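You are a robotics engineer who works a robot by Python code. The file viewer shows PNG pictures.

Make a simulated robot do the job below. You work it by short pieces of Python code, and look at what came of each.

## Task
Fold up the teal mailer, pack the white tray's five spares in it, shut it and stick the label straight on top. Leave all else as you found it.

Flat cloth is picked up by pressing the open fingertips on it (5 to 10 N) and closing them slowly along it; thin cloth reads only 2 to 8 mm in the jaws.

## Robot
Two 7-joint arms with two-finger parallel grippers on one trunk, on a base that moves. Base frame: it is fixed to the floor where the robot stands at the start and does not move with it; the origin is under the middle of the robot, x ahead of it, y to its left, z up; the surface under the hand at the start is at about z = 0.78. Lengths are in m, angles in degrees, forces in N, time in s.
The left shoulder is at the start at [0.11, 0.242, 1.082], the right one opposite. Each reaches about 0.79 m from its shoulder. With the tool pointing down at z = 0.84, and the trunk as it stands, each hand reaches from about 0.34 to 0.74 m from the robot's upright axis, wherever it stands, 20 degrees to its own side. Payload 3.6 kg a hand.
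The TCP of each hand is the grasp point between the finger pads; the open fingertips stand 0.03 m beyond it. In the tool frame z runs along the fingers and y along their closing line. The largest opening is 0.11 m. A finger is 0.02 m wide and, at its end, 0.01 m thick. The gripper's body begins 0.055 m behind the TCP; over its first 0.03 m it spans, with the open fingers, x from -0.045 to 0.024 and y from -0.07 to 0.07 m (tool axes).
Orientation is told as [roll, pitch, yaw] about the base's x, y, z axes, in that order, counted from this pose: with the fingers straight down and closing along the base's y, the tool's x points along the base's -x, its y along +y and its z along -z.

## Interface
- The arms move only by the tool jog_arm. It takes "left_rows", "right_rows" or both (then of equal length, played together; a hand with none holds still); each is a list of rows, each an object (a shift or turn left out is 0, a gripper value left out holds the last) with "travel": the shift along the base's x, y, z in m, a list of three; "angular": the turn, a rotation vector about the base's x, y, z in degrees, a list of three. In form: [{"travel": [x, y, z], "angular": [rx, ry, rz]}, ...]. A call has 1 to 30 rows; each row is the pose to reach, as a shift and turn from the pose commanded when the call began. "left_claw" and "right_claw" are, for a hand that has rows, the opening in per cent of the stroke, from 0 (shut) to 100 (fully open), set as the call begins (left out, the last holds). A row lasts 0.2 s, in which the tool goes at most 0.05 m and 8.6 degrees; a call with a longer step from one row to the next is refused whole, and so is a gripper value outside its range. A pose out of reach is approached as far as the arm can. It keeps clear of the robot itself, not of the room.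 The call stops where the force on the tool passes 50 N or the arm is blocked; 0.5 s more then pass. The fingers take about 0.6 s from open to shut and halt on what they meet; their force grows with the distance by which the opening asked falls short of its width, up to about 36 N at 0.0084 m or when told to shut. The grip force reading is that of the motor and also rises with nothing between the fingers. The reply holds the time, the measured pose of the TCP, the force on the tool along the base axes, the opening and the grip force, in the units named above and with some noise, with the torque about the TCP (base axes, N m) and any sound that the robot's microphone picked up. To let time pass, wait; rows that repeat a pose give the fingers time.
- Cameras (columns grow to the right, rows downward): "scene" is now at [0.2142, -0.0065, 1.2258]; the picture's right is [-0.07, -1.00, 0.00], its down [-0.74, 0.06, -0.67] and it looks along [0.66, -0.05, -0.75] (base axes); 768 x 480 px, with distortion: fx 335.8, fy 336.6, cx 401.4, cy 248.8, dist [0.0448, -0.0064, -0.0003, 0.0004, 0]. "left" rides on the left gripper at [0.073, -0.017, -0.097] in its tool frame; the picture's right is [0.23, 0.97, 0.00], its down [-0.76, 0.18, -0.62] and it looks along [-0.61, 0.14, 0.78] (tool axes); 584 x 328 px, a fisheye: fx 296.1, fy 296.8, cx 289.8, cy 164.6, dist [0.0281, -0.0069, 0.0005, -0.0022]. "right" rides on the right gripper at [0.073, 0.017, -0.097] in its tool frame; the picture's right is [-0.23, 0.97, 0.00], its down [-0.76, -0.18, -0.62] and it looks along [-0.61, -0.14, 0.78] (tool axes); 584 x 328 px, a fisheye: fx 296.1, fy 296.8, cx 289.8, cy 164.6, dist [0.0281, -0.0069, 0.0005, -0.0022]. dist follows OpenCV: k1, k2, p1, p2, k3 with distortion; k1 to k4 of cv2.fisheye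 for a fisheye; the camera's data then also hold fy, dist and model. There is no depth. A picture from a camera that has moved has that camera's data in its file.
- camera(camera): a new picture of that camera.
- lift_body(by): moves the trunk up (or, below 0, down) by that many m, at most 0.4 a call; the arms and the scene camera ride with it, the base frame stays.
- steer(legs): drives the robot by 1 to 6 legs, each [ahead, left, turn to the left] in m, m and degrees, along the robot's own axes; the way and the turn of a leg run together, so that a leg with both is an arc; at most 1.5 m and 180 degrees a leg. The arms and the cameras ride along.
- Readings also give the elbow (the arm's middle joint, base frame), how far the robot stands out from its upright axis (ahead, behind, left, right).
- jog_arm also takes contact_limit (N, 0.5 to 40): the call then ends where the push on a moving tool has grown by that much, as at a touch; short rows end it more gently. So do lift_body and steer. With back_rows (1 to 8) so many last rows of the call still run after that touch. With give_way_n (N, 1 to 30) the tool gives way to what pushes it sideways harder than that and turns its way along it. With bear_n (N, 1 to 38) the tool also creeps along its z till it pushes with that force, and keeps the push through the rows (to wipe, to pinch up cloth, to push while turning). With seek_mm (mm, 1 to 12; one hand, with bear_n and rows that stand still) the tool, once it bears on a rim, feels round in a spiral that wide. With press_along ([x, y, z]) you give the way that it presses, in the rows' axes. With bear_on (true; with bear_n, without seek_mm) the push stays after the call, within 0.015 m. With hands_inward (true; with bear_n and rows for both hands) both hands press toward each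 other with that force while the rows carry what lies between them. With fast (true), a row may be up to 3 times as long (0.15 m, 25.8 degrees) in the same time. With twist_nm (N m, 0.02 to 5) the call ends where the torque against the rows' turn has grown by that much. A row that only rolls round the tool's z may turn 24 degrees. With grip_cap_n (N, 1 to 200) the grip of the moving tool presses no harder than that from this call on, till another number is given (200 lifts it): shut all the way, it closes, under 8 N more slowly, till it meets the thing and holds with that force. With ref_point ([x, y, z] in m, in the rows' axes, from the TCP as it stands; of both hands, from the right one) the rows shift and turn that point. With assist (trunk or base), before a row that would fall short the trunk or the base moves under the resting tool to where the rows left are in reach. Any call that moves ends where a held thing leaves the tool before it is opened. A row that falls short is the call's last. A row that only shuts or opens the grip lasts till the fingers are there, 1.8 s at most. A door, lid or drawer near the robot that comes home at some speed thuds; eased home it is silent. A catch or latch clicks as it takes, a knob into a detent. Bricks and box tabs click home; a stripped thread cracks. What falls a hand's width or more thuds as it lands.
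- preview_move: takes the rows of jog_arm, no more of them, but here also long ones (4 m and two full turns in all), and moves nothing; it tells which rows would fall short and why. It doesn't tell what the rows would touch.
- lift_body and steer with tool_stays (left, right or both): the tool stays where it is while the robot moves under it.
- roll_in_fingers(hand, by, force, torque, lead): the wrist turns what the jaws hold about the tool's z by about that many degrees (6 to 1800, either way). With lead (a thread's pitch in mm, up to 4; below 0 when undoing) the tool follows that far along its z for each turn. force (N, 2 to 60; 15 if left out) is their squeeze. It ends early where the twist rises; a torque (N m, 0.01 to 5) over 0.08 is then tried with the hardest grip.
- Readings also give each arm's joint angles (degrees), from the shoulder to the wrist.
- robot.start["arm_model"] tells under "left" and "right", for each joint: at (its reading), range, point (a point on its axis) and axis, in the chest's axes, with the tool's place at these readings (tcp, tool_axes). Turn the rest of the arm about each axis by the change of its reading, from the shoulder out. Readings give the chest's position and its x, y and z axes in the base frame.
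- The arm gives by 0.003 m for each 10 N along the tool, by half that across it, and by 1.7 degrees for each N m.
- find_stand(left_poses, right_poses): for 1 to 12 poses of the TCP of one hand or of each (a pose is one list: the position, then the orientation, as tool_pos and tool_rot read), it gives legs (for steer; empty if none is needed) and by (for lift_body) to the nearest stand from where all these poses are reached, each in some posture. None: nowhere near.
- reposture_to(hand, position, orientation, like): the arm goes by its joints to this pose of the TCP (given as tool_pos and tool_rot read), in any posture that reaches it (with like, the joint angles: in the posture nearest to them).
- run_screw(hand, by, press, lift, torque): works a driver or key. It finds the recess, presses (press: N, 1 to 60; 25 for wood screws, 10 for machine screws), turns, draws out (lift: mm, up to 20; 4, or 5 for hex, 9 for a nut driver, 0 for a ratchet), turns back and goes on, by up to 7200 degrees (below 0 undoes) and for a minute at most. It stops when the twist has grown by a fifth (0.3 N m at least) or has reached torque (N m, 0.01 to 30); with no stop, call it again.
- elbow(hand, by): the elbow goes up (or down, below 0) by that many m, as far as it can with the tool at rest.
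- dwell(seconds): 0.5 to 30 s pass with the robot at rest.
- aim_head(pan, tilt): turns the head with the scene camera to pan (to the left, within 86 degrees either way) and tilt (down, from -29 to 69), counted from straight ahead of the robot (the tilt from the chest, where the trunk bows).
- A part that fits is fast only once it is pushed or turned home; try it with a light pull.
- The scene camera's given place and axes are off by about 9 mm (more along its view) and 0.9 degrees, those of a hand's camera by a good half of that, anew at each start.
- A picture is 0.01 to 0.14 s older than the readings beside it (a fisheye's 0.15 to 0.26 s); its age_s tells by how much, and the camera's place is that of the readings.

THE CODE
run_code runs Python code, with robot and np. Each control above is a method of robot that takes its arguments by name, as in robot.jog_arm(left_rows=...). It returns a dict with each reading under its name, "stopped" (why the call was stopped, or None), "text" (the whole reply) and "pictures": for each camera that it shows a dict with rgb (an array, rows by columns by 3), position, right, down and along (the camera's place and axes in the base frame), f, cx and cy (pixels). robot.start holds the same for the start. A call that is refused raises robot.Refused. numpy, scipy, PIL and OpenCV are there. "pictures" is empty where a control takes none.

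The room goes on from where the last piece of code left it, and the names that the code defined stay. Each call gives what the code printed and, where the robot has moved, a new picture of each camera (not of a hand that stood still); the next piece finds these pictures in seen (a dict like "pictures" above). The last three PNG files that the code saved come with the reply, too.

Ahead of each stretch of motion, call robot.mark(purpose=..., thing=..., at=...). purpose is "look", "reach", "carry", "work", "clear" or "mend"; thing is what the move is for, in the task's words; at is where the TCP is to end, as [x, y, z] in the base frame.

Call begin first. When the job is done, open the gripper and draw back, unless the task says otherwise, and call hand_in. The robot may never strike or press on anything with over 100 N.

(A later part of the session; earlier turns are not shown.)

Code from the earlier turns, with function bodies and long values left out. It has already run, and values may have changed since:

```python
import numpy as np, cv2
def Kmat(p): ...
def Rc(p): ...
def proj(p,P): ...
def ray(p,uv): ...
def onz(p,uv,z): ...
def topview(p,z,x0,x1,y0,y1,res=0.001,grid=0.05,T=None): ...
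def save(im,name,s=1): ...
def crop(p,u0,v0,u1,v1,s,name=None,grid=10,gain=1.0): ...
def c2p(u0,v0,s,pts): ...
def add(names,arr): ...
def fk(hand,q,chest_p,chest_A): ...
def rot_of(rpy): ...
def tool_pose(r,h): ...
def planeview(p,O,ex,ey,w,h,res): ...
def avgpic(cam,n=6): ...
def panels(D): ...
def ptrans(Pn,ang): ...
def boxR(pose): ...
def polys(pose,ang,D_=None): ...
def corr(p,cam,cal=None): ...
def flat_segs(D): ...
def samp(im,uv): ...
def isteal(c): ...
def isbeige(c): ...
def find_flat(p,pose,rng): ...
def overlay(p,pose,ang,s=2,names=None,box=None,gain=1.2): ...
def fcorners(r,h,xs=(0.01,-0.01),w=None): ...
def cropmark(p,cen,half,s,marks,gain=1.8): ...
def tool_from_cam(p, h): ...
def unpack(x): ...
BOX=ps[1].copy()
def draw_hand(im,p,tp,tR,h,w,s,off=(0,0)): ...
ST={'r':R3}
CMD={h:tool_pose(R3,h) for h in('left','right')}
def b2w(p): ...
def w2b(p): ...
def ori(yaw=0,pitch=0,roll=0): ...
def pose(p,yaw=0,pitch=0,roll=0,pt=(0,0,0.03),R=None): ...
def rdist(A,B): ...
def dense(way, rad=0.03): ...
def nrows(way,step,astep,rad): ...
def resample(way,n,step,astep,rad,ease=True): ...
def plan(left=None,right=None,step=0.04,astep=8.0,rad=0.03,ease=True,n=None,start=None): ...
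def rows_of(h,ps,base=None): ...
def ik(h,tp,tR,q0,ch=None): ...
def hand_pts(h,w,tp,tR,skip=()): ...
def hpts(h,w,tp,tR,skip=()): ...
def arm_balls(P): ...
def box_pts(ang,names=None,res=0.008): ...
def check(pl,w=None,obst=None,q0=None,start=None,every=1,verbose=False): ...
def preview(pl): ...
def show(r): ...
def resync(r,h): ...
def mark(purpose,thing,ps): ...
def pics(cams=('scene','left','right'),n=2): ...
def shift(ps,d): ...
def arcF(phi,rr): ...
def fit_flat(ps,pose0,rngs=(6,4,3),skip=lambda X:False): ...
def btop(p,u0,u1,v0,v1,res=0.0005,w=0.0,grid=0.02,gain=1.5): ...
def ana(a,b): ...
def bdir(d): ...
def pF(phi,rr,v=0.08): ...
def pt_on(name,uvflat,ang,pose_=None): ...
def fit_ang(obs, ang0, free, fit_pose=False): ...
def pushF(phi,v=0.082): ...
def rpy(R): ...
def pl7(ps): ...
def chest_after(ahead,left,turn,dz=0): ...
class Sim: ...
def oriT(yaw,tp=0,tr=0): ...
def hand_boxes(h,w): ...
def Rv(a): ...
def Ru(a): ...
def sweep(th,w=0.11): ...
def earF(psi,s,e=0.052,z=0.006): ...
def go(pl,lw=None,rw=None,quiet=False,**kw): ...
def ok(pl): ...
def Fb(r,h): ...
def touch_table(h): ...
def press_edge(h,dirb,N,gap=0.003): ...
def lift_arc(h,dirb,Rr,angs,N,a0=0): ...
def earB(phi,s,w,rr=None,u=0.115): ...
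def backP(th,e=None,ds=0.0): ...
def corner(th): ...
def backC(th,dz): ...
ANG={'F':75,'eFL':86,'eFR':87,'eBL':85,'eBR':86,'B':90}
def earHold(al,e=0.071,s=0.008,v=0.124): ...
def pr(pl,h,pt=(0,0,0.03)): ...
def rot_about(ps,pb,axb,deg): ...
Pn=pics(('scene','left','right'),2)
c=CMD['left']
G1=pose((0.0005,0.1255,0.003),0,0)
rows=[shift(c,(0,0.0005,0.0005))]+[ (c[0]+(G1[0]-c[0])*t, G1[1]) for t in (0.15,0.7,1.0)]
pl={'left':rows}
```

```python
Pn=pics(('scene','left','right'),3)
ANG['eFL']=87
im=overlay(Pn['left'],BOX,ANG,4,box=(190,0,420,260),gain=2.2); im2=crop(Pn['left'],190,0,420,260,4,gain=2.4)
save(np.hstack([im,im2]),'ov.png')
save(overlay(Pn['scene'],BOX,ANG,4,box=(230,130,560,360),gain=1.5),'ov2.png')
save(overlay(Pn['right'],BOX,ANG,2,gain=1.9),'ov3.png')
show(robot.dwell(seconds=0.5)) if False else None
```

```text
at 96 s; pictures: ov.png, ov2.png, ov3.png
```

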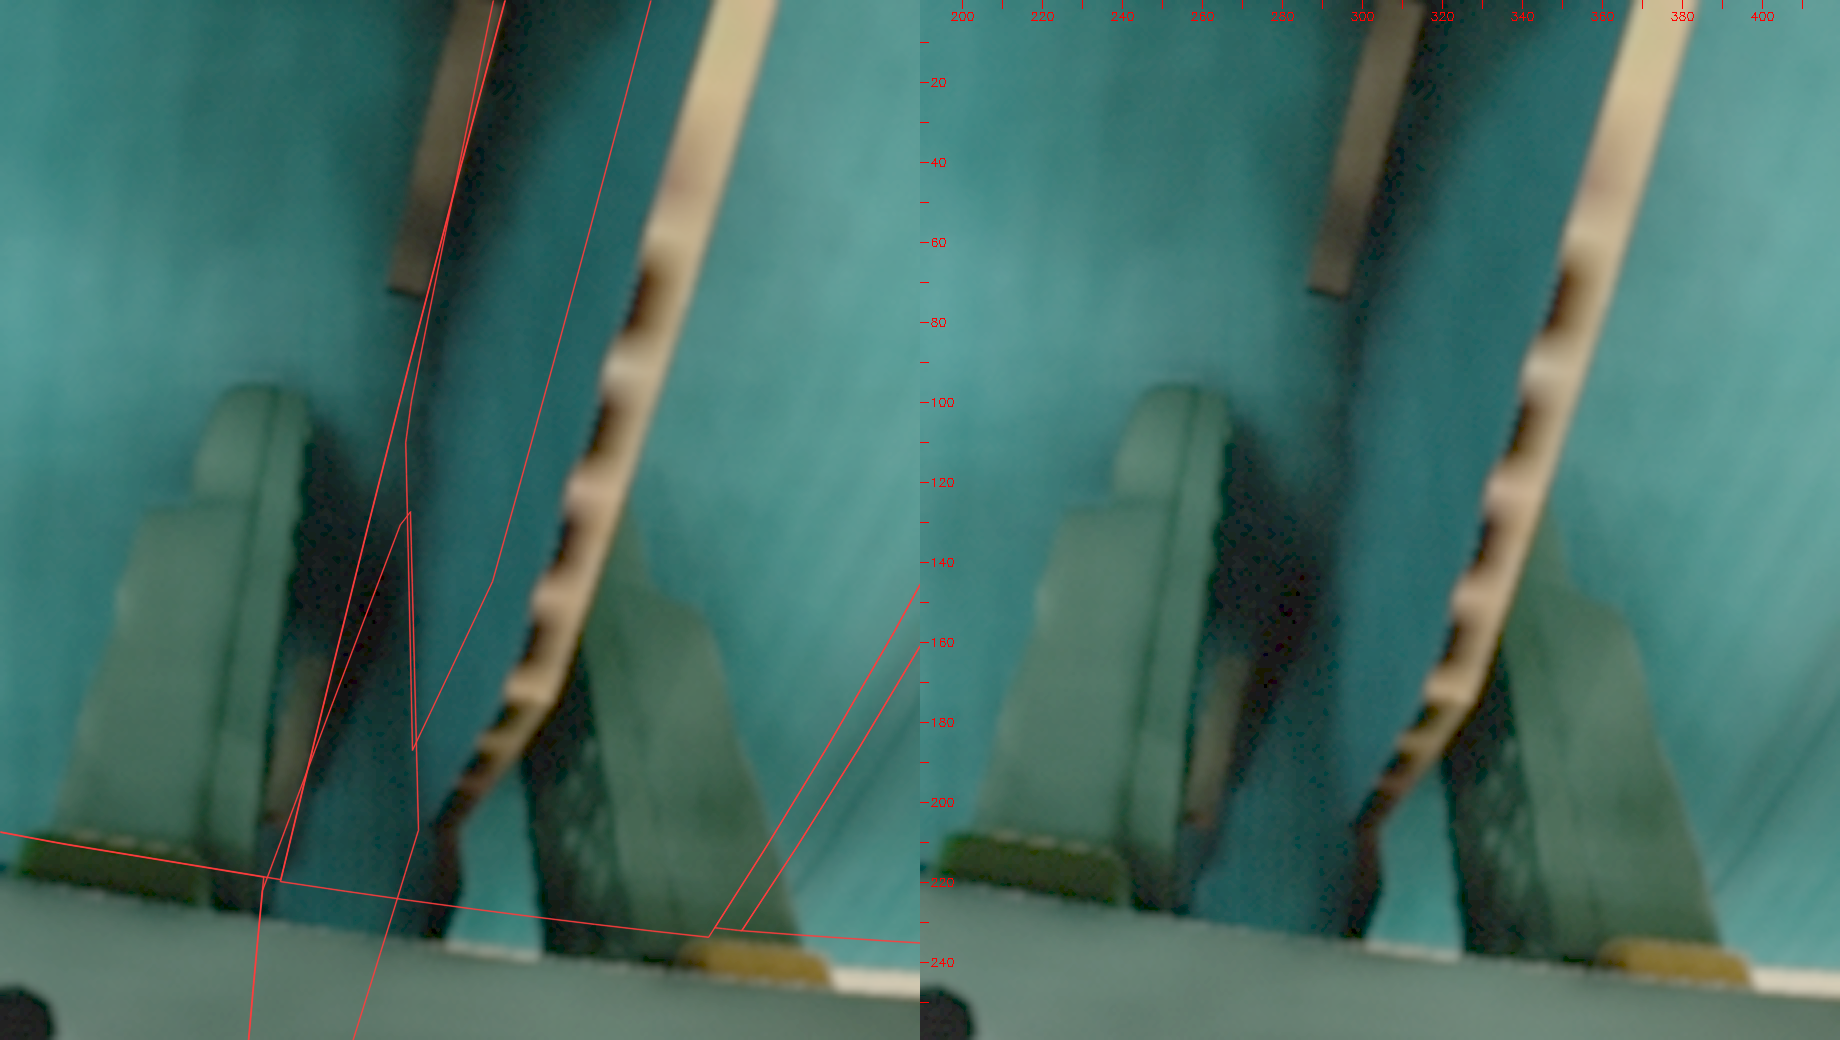

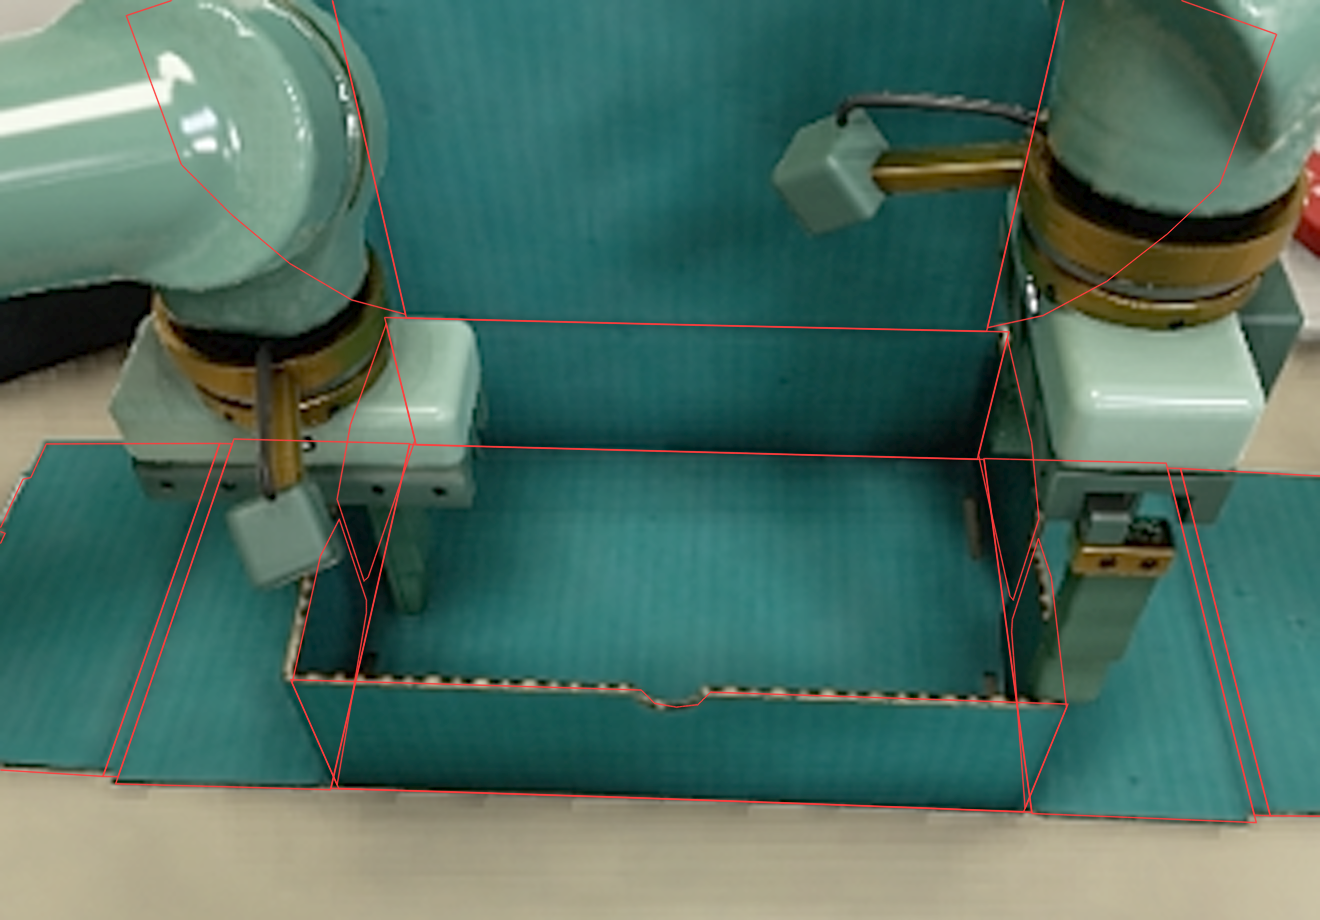

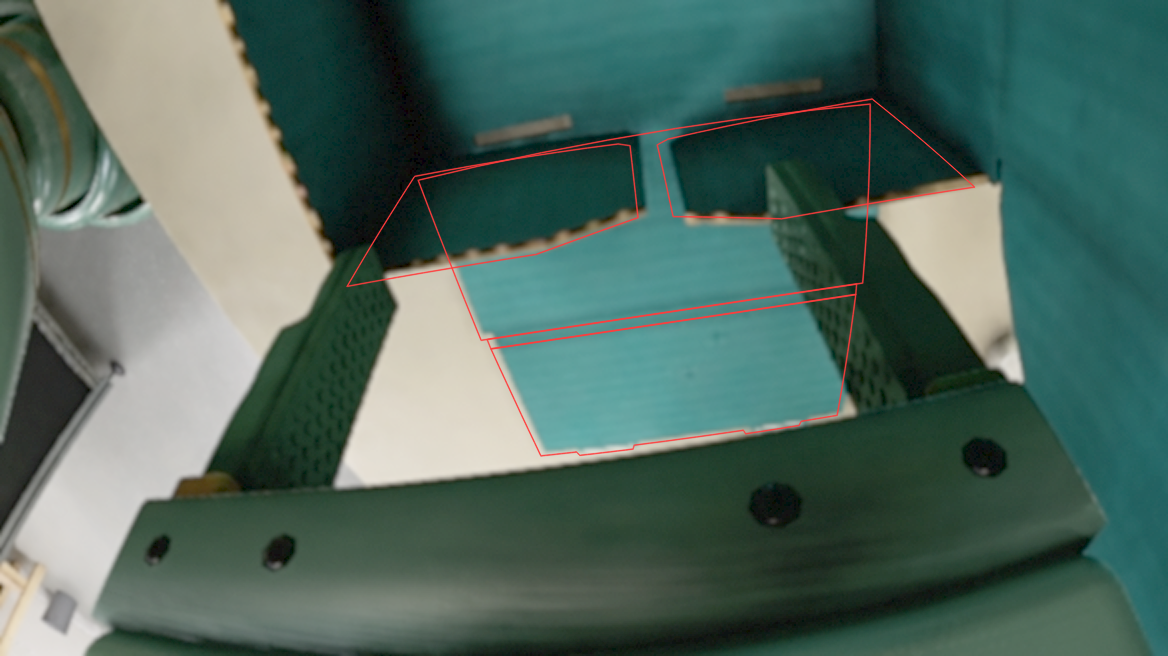

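```python
c=CMD['left']; ST['r']['left_tool_pos']=list(c[0])
G2=shift(c,(-0.0004,-0.0014,-0.0024))
mark('work','hold the mailer by both left ears',G2)
r=go({'left':[G2]},lw=0.020)
ST['r']['left_tool_pos']=list(CMD['left'][0])
r=go({'left':[G2]},lw=0.0)
c=CMD['left']
r=go({'left':[shift(c,(0,0,-0.003)),shift(c,(0,0,-0.005)),shift(c,(0,0,-0.005))]},bear_n=25,bear_on=True)
```

```text
left tip [  1.7 125.4   1.2] yaw,roll,pitch [0.1 0.1 0.2] F [-1.  -0.5  0.5] M [-0.01 -0.03  0.  ] w 0.0201 0.1 q [92, 32, -88, 99, 112, -105, 98]
right tip [ -23.3 -122.7   70.9] yaw,roll,pitch [-89.7   0.3   1.6] F [ 1.8  1.  11. ] M [ 0.03  0.31 -0.05] w 0.0951 0.6 q [96, 32, -81, 106, -134, 118, -55]
None | time_s: 97.0 ; left joints allow a turn about the tool's z of: [290.0, -80.0]
left tip [  1.9 125.7   1.2] yaw,roll,pitch [0.1 0.1 0.2] F [0.6 1.  0.5] M [ 0.03 -0.03 -0.01] w 0.0025 35.3 q [92, 32, -88, 99, 112, -105, 98]
right tip [ -22.2 -122.7   72.1] yaw,roll,pitch [-89.7   0.3   1.6] F [ 0.7  0.3 10.9] M [ 0.08  0.37 -0.03] w 0.0951 0.9 q [96, 32, -81, 106, -134, 118, -55]
None | time_s: 97.6 ; left joints allow a turn about the tool's z of: [290.0, -80.0]
left tip [  0.8 124.8   0. ] yaw,roll,pitch [ 0.3 -0.   0.1] F [ 3.7  5.5 27.6] M [ 0.08  0.55 -0.01] w 0.0025 36.4 q [92, 32, -88, 98, 112, -105, 98]
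right tip [ -22.4 -122.7   72.1] yaw,roll,pitch [-89.7   0.3   1.6] F [ 1.2 -0.8 10.8] M [-0.03  0.36  0.02] w 0.0944 0.1 q [96, 32, -81, 106, -134, 118, -56]
None | time_s: 98.4 ; left joints allow a turn about the tool's z of: [280.0, -80.0]
at 98 s; pictures: scene, left
```

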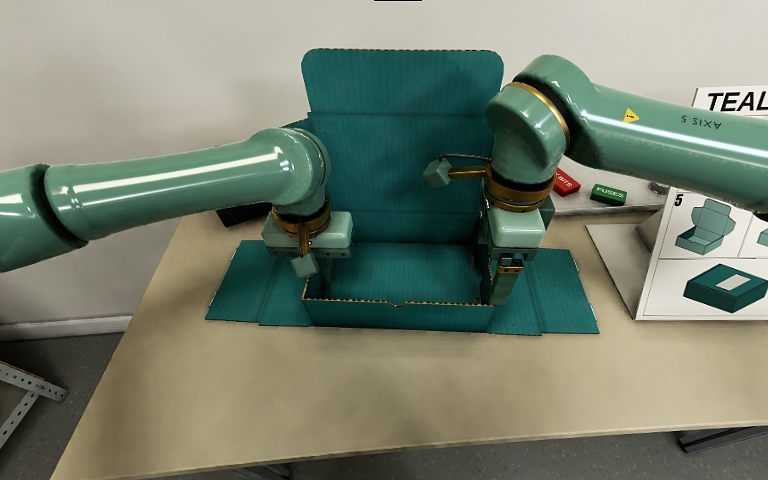

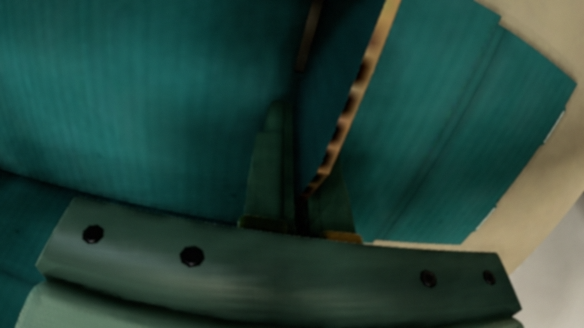

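```python
ANG.update({'F':90,'eFL':90,'eBL':90})
Pn=pics(('scene',),3)
save(btop(Pn['scene'],-0.12,0.14,-0.38,-0.10,0.0003,0.0,0.02,1.4),'top.png')
wS=0.085; ptO=(0,-wS/2,0.03)   # outer (right) finger's pad tip at yaw 0
print((ori(0,0,0)@np.array(ptO))@boxR(BOX))
E0=pose((0.0,-0.2895,0.002),0,0,2.8,pt=ptO)
c=CMD['right']
way=[shift(c,(0,0,0.022)), pose((-0.025,-0.17,0.105),-55,0,0), pose((-0.012,-0.235,0.075),-10,0,2), shift(E0,(-0.002,0,0.03)),E0]
pl=plan(right=way); print(ok(pl)); pr(pl,'right')
q=check(pl,w={'right':wS},obst=box_pts(ANG,['F','B','lid','T','wR','eFR','eBR']),verbose=True)
```

```text
[-4.59931845e-19 -4.25000000e-02 -3.00000000e-02]
True
[ -23.1 -123.3   85.5] [-88.6  -0.    1. ]
[ -23.5 -134.1   93.5] [-80.9  -0.1   0.7]
[ -24.  -144.8   97.4] [-73.2  -0.1   0.5]
[ -24.3 -155.5  100.2] [-65.5  -0.1   0.3]
[ -23.9 -166.3  101.1] [-57.8   0.1   0.1]
[ -22.9 -177.2   99.8] [-50.1   0.3  -0.1]
[ -21.2 -188.3   96.4] [-42.4   0.6  -0.2]
[ -19.  -199.4   91.4] [-34.6   0.9  -0.2]
[ -16.8 -210.5   86.3] [-26.9   1.3  -0.2]
[ -14.4 -221.6   80.3] [-19.2   1.6  -0.1]
[ -11.3 -232.4   70.8] [-11.5   2.   -0.1]
[  -5.8 -242.5   49.4] [-3.8  2.5 -0. ]
[  -1.  -247.    19.5] [-0.   2.8 -0. ]
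[   0.  -247.1    4.1] [ 0.   2.8 -0. ]
0 {'l_ik': -0.0, 'r_ik': -0.0, 'board': 0.117, 'r_obst': 0.044, 'r_fing': 0.013, 'r_low': 0.172, 'hands': 0.088}
1 {'l_ik': -0.0, 'r_ik': -0.0, 'board': 0.123, 'r_obst': 0.042, 'r_fing': 0.022, 'r_low': 0.18, 'hands': 0.101}
2 {'l_ik': -0.0, 'r_ik': -0.0, 'board': 0.126, 'r_obst': 0.042, 'r_fing': 0.028, 'r_low': 0.184, 'hands': 0.111}
3 {'l_ik': -0.0, 'r_ik': -0.0, 'board': 0.129, 'r_obst': 0.042, 'r_fing': 0.031, 'r_low': 0.188, 'hands': 0.123}
4 {'l_ik': -0.0, 'r_ik': -0.0, 'board': 0.131, 'r_obst': 0.043, 'r_fing': 0.034, 'r_low': 0.189, 'hands': 0.138}
5 {'l_ik': -0.0, 'r_ik': -0.0, 'board': 0.122, 'r_obst': 0.044, 'r_fing': 0.036, 'r_low': 0.187, 'hands': 0.156}
6 {'l_ik': -0.0, 'r_ik': -0.0, 'board': 0.109, 'r_obst': 0.046, 'r_fing': 0.037, 'r_low': 0.183, 'hands': 0.175}
7 {'l_ik': -0.0, 'r_ik': -0.0, 'board': 0.096, 'r_obst': 0.048, 'r_fing': 0.039, 'r_low': 0.178, 'hands': 0.196}
8 {'l_ik': -0.0, 'r_ik': -0.0, 'board': 0.08, 'r_obst': 0.051, 'r_fing': 0.043, 'r_low': 0.173, 'hands': 0.218}
9 {'l_ik': -0.0, 'r_ik': -0.0, 'board': 0.063, 'r_obst': 0.054, 'r_fing': 0.047, 'r_low': 0.166, 'hands': 0.229}
10 {'l_ik': -0.0, 'r_ik': -0.0, 'board': 0.047, 'r_obst': 0.058, 'r_fing': 0.053, 'r_low': 0.156, 'hands': 0.239}
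11 {'l_ik': -0.0, 'r_ik': -0.0, 'board': 0.032, 'r_obst': 0.059, 'r_fing': 0.06, 'r_low': 0.134, 'hands': 0.25}
12 {'l_ik': -0.0, 'r_ik': -0.0, 'board': 0.024, 'r_obst': 0.059, 'r_fing': 0.062, 'r_low': 0.104, 'hands': 0.256}
13 {'l_ik': -0.0, 'r_ik': -0.0, 'board': 0.023, 'r_obst': 0.058, 'r_fing': 0.062, 'r_low': 0.089, 'hands': 0.257}
14 rows {'l_ik': (-0.0, 13), 'r_ik': (-0.0, 13), 'board': (0.023, 13), 'r_obst': (0.042, 2), 'r_fing': (0.013, 0), 'r_low': (0.089, 13), 'hands': (0.088, 0)} {'right': [97, 51, -95, 105, -124, 94, -152]}
at 98 s; pictures: scene, top.png
```

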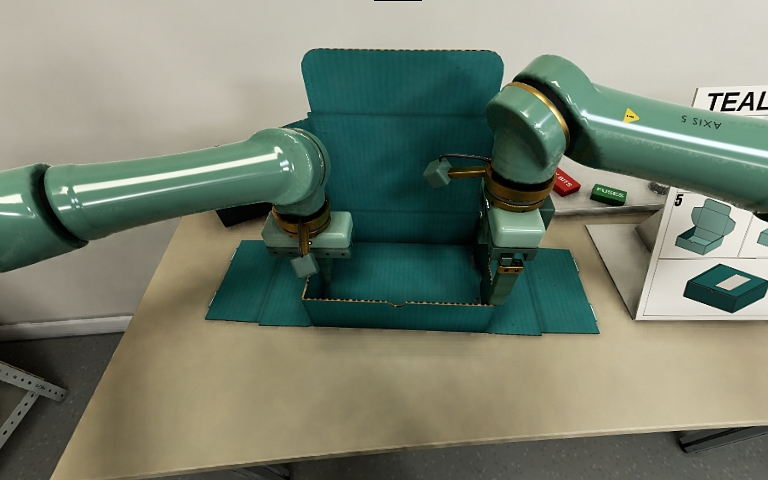

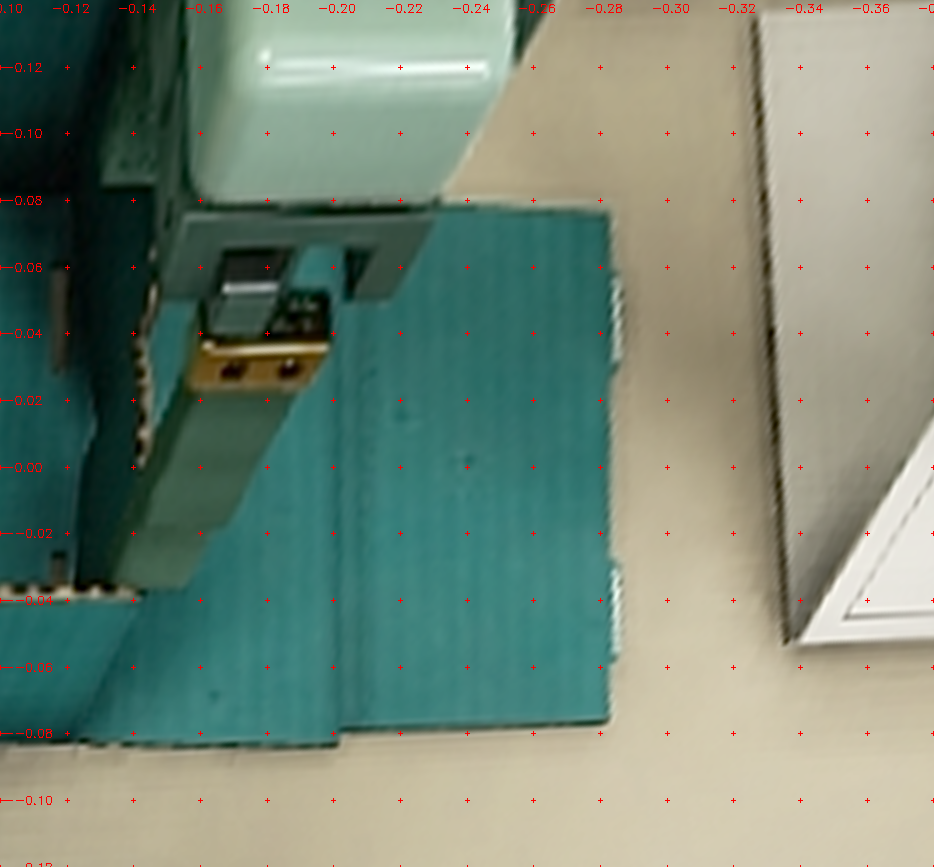

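```python
E0=pose((0.0,-0.2888,0.002),0,0,2.8,pt=ptO)
way=[shift(c,(0,0,0.022)), pose((-0.025,-0.17,0.098),-55,0,0), pose((-0.012,-0.232,0.07),-10,0,2), shift(E0,(-0.002,0,0.03)),E0]
pl=plan(right=way); print(ok(pl))
mark('reach','right side flap of the mailer',E0)
r=go(pl,rw=wS)
```

```text
True
left tip [  0.7 124.7   0. ] yaw,roll,pitch [ 0.3 -0.   0.1] F [ 3.5  3.8 25.9] M [0.11 0.57 0.  ] w 0.0025 35.7 q [92, 32, -88, 99, 112, -105, 98]
right tip [  -1.4 -246.5    4.6] yaw,roll,pitch [0.2 2.7 0.2] F [ 0.4  0.1 -0.6] M [-0.01 -0.02 -0.01] w 0.0855 0.0 q [98, 51, -96, 106, -123, 94, -152]
None | time_s: 102.2 ; right joints allow a turn about the tool's z of: [350.0, -20.0]
at 102 s; pictures: scene, right
```

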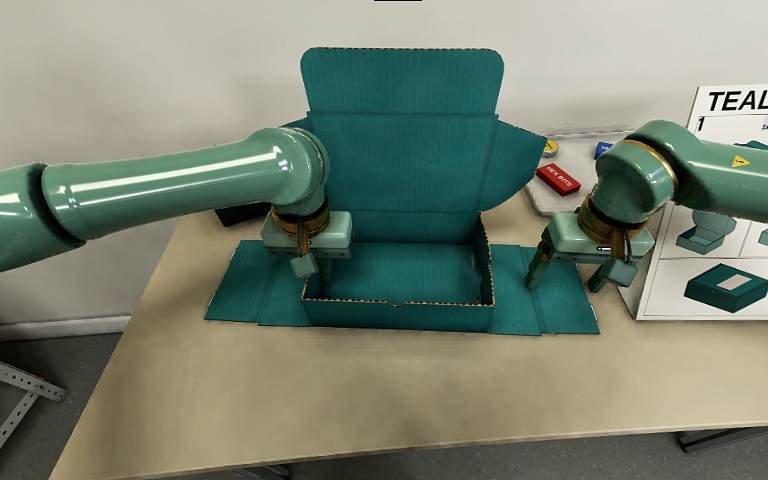

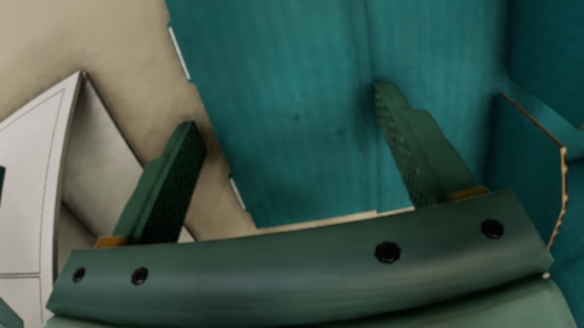

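```python
mark('work','right side flap of the mailer',shift(E0,(0,0.06,0.075)))
r=touch_table('right'); 
r=press_edge('right',(0,1,0),10,gap=0.005)
print(w2b(tool_pose(r,'right')[0]+tool_pose(r,'right')[1]@np.array(ptO)))
```

```text
left tip [  0.7 124.7   0. ] yaw,roll,pitch [ 0.3 -0.   0.1] F [ 3.4  3.7 25.7] M [ 0.11  0.52 -0.04] w 0.0025 36.1 q [92, 32, -88, 99, 112, -105, 98]
right tip [-2.000e-01 -2.476e+02  1.000e-01] yaw,roll,pitch [0.2 2.7 0.2] F [ 0.7 -1.   0. ] M [-0.03 -0.02  0.03] w 0.0855 0.0 q [98, 51, -96, 106, -124, 94, -152]
stopped in row 4 (right hand): the force on the tool changed by as much as was asked; the commanded pose now lies on the row's line, as far along as the tool got | time_s: 103.6 ; right joints allow a turn about the tool's z of: [350.0, -20.0] ; stopped in row 4 (right hand): the force on the tool changed by as much as was asked; the commanded pose now lies on the row's line, as far along as the tool got
left tip [  0.7 124.7   0. ] yaw,roll,pitch [ 0.3 -0.   0.1] F [ 2.6  5.3 25.1] M [ 0.05  0.49 -0.01] w 0.0025 36.3 q [92, 32, -88, 99, 112, -105, 98]
right tip [  -1.4 -239.9    0.3] yaw,roll,pitch [-0.   2.3  0.2] F [ 0.5 -6.1  1.4] M [-0.26 -0.01 -0.01] w 0.0859 2.6 q [98, 50, -96, 105, -124, 94, -150]
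None | time_s: 104.3 ; right joints allow a turn about the tool's z of: [350.0, -20.0]
[-0.00138075 -0.28237515 -0.00144134]
at 104 s; pictures: scene, right
```

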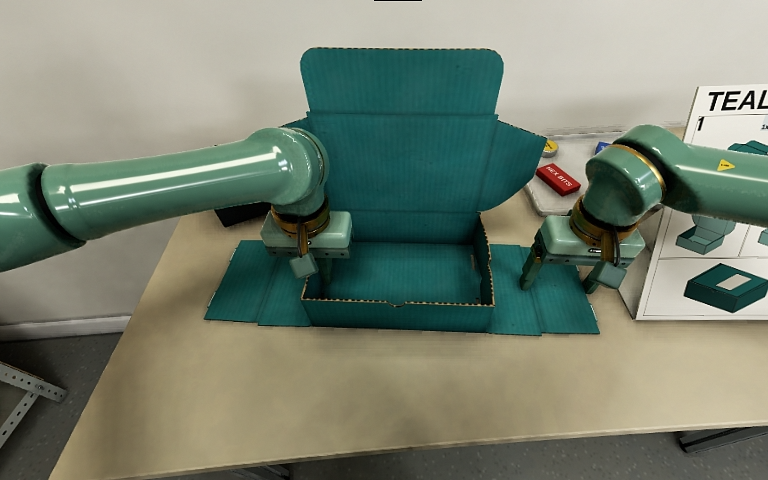

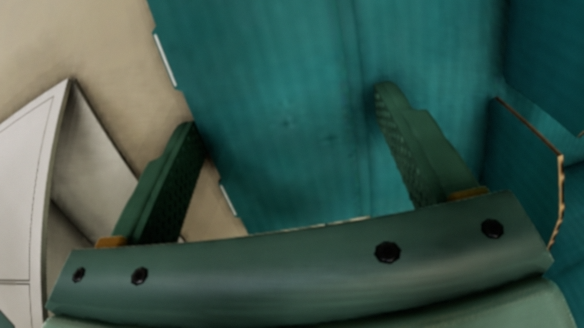

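```python
def lift2(h,sg,angs,N,a0=0,extra=0.0,Rr=0.078,k=0.85,roll=0):
    c0=CMD[h]; d=np.array([0,sg,0.]); t0=np.radians(a0); Z=np.array([0,0,1.]); rows=[]
    for i,t in enumerate(np.radians(angs)):
        f=(i+1)/len(angs); ax=d*np.cos(t)-Z*np.sin(t)
        rows.append(shift(c0,d*Rr*(np.cos(t0)-np.cos(t))+Z*Rr*(np.sin(t)-np.sin(t0))+ax*extra*(0.3+0.7*f)))
    tm=np.radians((a0+angs[-1])/2*k)
    r=go({h:rows},bear_n=N,press_along=bdir(d*np.cos(tm)-Z*np.sin(tm)))
    tp,tR=tool_pose(r,h); print('pad',(w2b(tp+tR@(np.array(ptO)*[1,sg,1]))*1000).round(1))
    return r
r=lift2('right',1,[2,5,9,14,19,24,29],10,0,0.0022)
```

```text
left tip [  0.7 124.8   0. ] yaw,roll,pitch [ 0.3 -0.   0.1] F [ 2.6  5.1 24.8] M [ 0.02  0.49 -0.02] w 0.0025 36.0 q [92, 32, -88, 99, 112, -105, 98]
right tip [   0.6 -230.2   36.8] yaw,roll,pitch [0.1 1.9 0.2] F [  0.4 -10.3   3.5] M [-0.42  0.01 -0.01] w 0.0867 4.4 q [102, 49, -95, 107, -123, 99, -151]
None | time_s: 106.2 ; right joints allow a turn about the tool's z of: [350.0, -20.0]
pad [   0.7 -272.7   35.3]
at 106 s; pictures: scene, right
```

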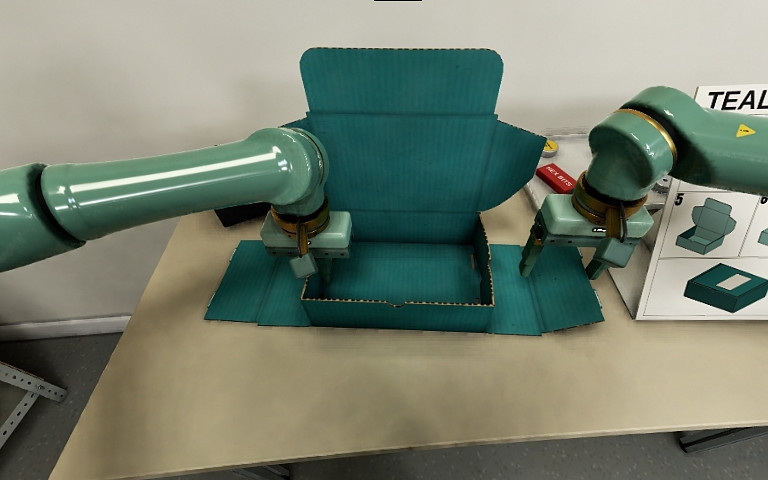

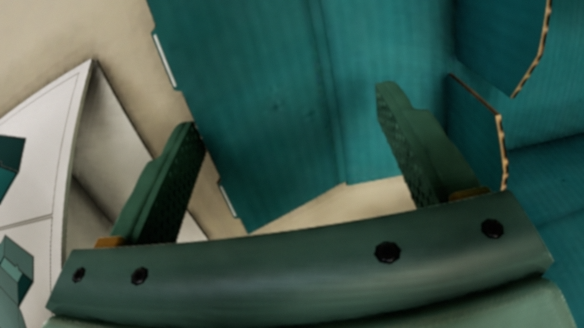

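```python
r=lift2('right',1,[33,38,44,50,56,62],10,28.5,0.0010,k=0.85)
```

```text
left tip [  0.7 124.8   0. ] yaw,roll,pitch [ 0.3 -0.   0.1] F [ 3.3  3.1 24.8] M [0.09 0.48 0.01] w 0.0025 35.8 q [92, 32, -88, 99, 112, -105, 98]
right tip [  -1.1 -197.7   69.3] yaw,roll,pitch [0.4 2.1 0.2] F [-0.4 -3.9  3.2] M [-0.23 -0.01 -0.01] w 0.0859 1.6 q [106, 44, -94, 107, -121, 103, -149]
None | time_s: 108.0 ; right joints allow a turn about the tool's z of: [350.0, -30.0]
pad [  -0.8 -240.2   67.7]
at 108 s; pictures: scene, right
```

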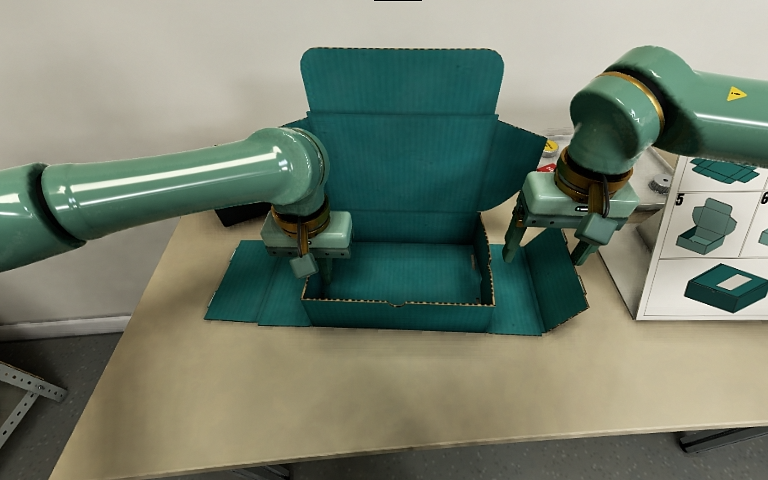

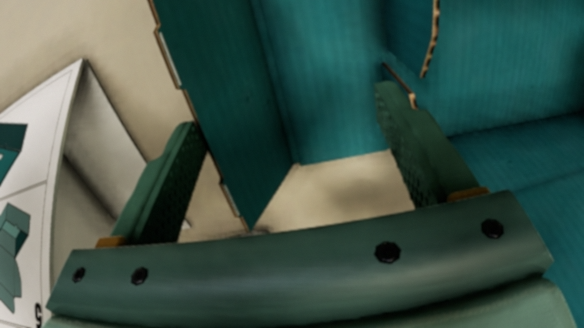

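```python
c=CMD['right']; p0=w2b(c[0]+c[1]@np.array(ptO)); print(p0)
def padR(v,w,u=0.0,roll=2.8,pitch=0): return pose((u,v,w),0,pitch,roll,pt=ptO)
rows=[padR(-0.231,0.0665),padR(-0.217,0.0665),padR(-0.202,0.066),padR(-0.189,0.059),padR(-0.178,0.052),padR(-0.172,0.0475)]
pl={'right':rows}; print(ok(pl))
q=check(pl,obst=box_pts(ANG,['F','B','lid','T','wR','eFR','eBR']))
r=go(pl)
```

```text
[-0.00092609 -0.23924546  0.06629074]
True
6 rows {'l_ik': (-0.0, 5), 'r_ik': (-0.0, 5), 'board': (0.084, 0), 'r_obst': (0.033, 5), 'r_fing': (0.01, 1), 'r_low': (0.134, 5), 'hands': (0.137, 5)} {'right': [102, 34, -93, 103, -123, 101, -141]}
left tip [  0.7 124.8   0. ] yaw,roll,pitch [0.3 0.  0. ] F [ 1.6  4.8 23.6] M [0.23 0.5  0.04] w 0.0025 36.5 q [92, 32, -88, 99, 112, -105, 98]
right tip [   0.2 -130.4   49.6] yaw,roll,pitch [0.3 2.1 0.1] F [-0.  -0.8  0.6] M [-0.06  0.01 -0.03] w 0.0854 0.5 q [103, 33, -94, 102, -123, 101, -141]
None | time_s: 109.7 ; right joints allow a turn about the tool's z of: [340.0, -30.0]
at 110 s; pictures: scene, right
```

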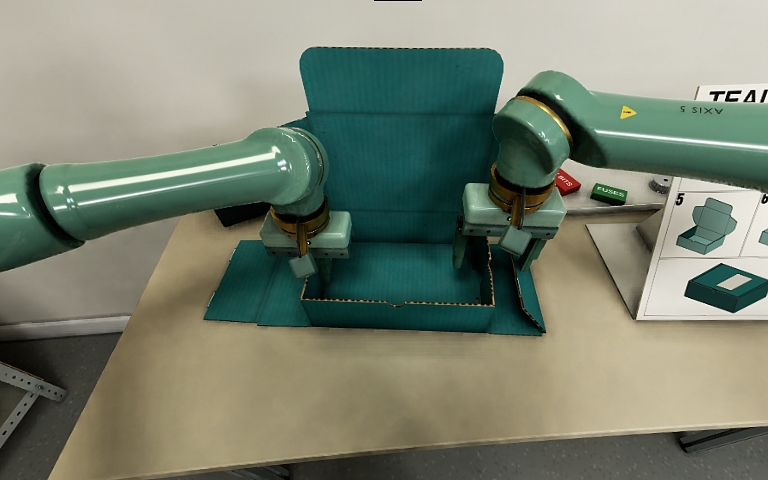

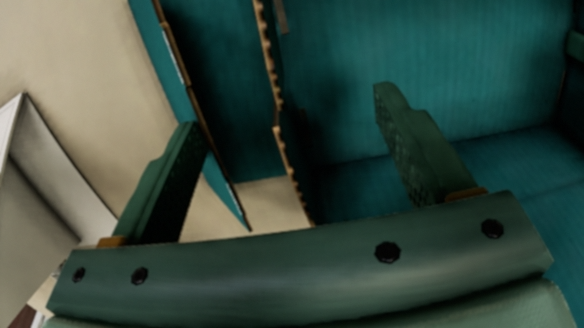

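```python
Pn=pics(('scene','right'),3)
A=dict(ANG); A.update({'oR':1,'sR':60,'iR':60})
save(np.hstack([overlay(Pn['scene'],BOX,A,7,box=(460,220,570,345),gain=1.6),crop(Pn['scene'],460,220,570,345,7,gain=1.6)]),'ov2.png')
save(overlay(Pn['right'],BOX,A,2,gain=1.9),'ov3.png')
```

```text
at 110 s; pictures: ov2.png, ov3.png
```

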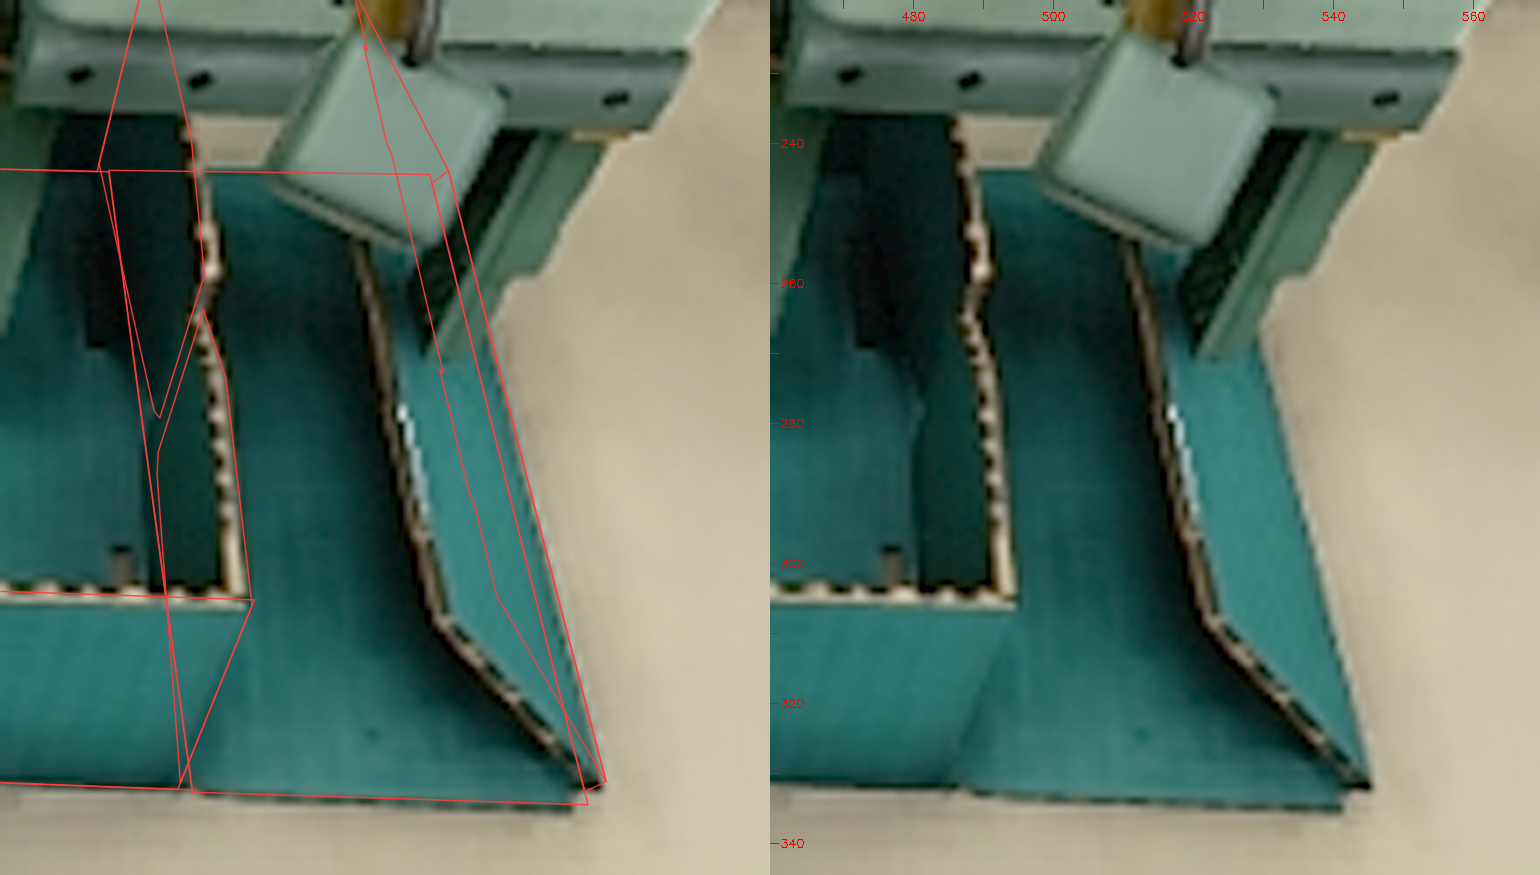

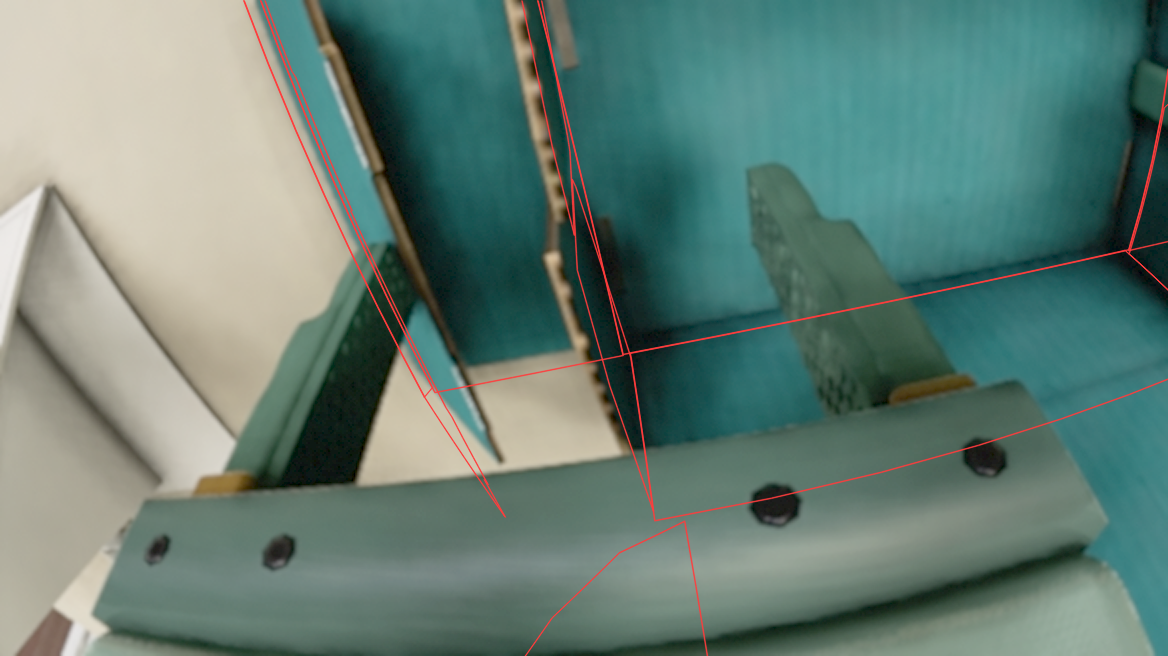

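```python
rows=[padR(-0.180,0.054),padR(-0.197,0.067),padR(-0.215,0.079),padR(-0.232,0.090,u=-0.003)]
pl={'right':rows}; print(ok(pl))
mark('work','right side flap of the mailer',rows[-1])
r=go(pl)
Pn=pics(('scene',),3)
A=dict(ANG); A.update({'oR':1,'sR':30,'iR':30})
save(np.hstack([overlay(Pn['scene'],BOX,A,6,box=(480,200,620,345),gain=1.6),crop(Pn['scene'],480,200,620,345,6,gain=1.6)]),'ov2.png')
```

```text
True
left tip [  0.7 124.8   0. ] yaw,roll,pitch [0.3 0.  0. ] F [ 2.6  3.6 24.7] M [ 0.08  0.48 -0.01] w 0.0025 35.8 q [92, 32, -88, 99, 112, -105, 98]
right tip [  -2.8 -189.5   92.4] yaw,roll,pitch [ 0.4  2.8 -0.2] F [-0.4  0.7 -0.3] M [0.01 0.02 0.03] w 0.0854 0.0 q [109, 44, -93, 107, -119, 104, -148]
None | time_s: 111.0 ; right joints allow a turn about the tool's z of: [350.0, -30.0]
at 111 s; pictures: scene, right, ov2.png
```

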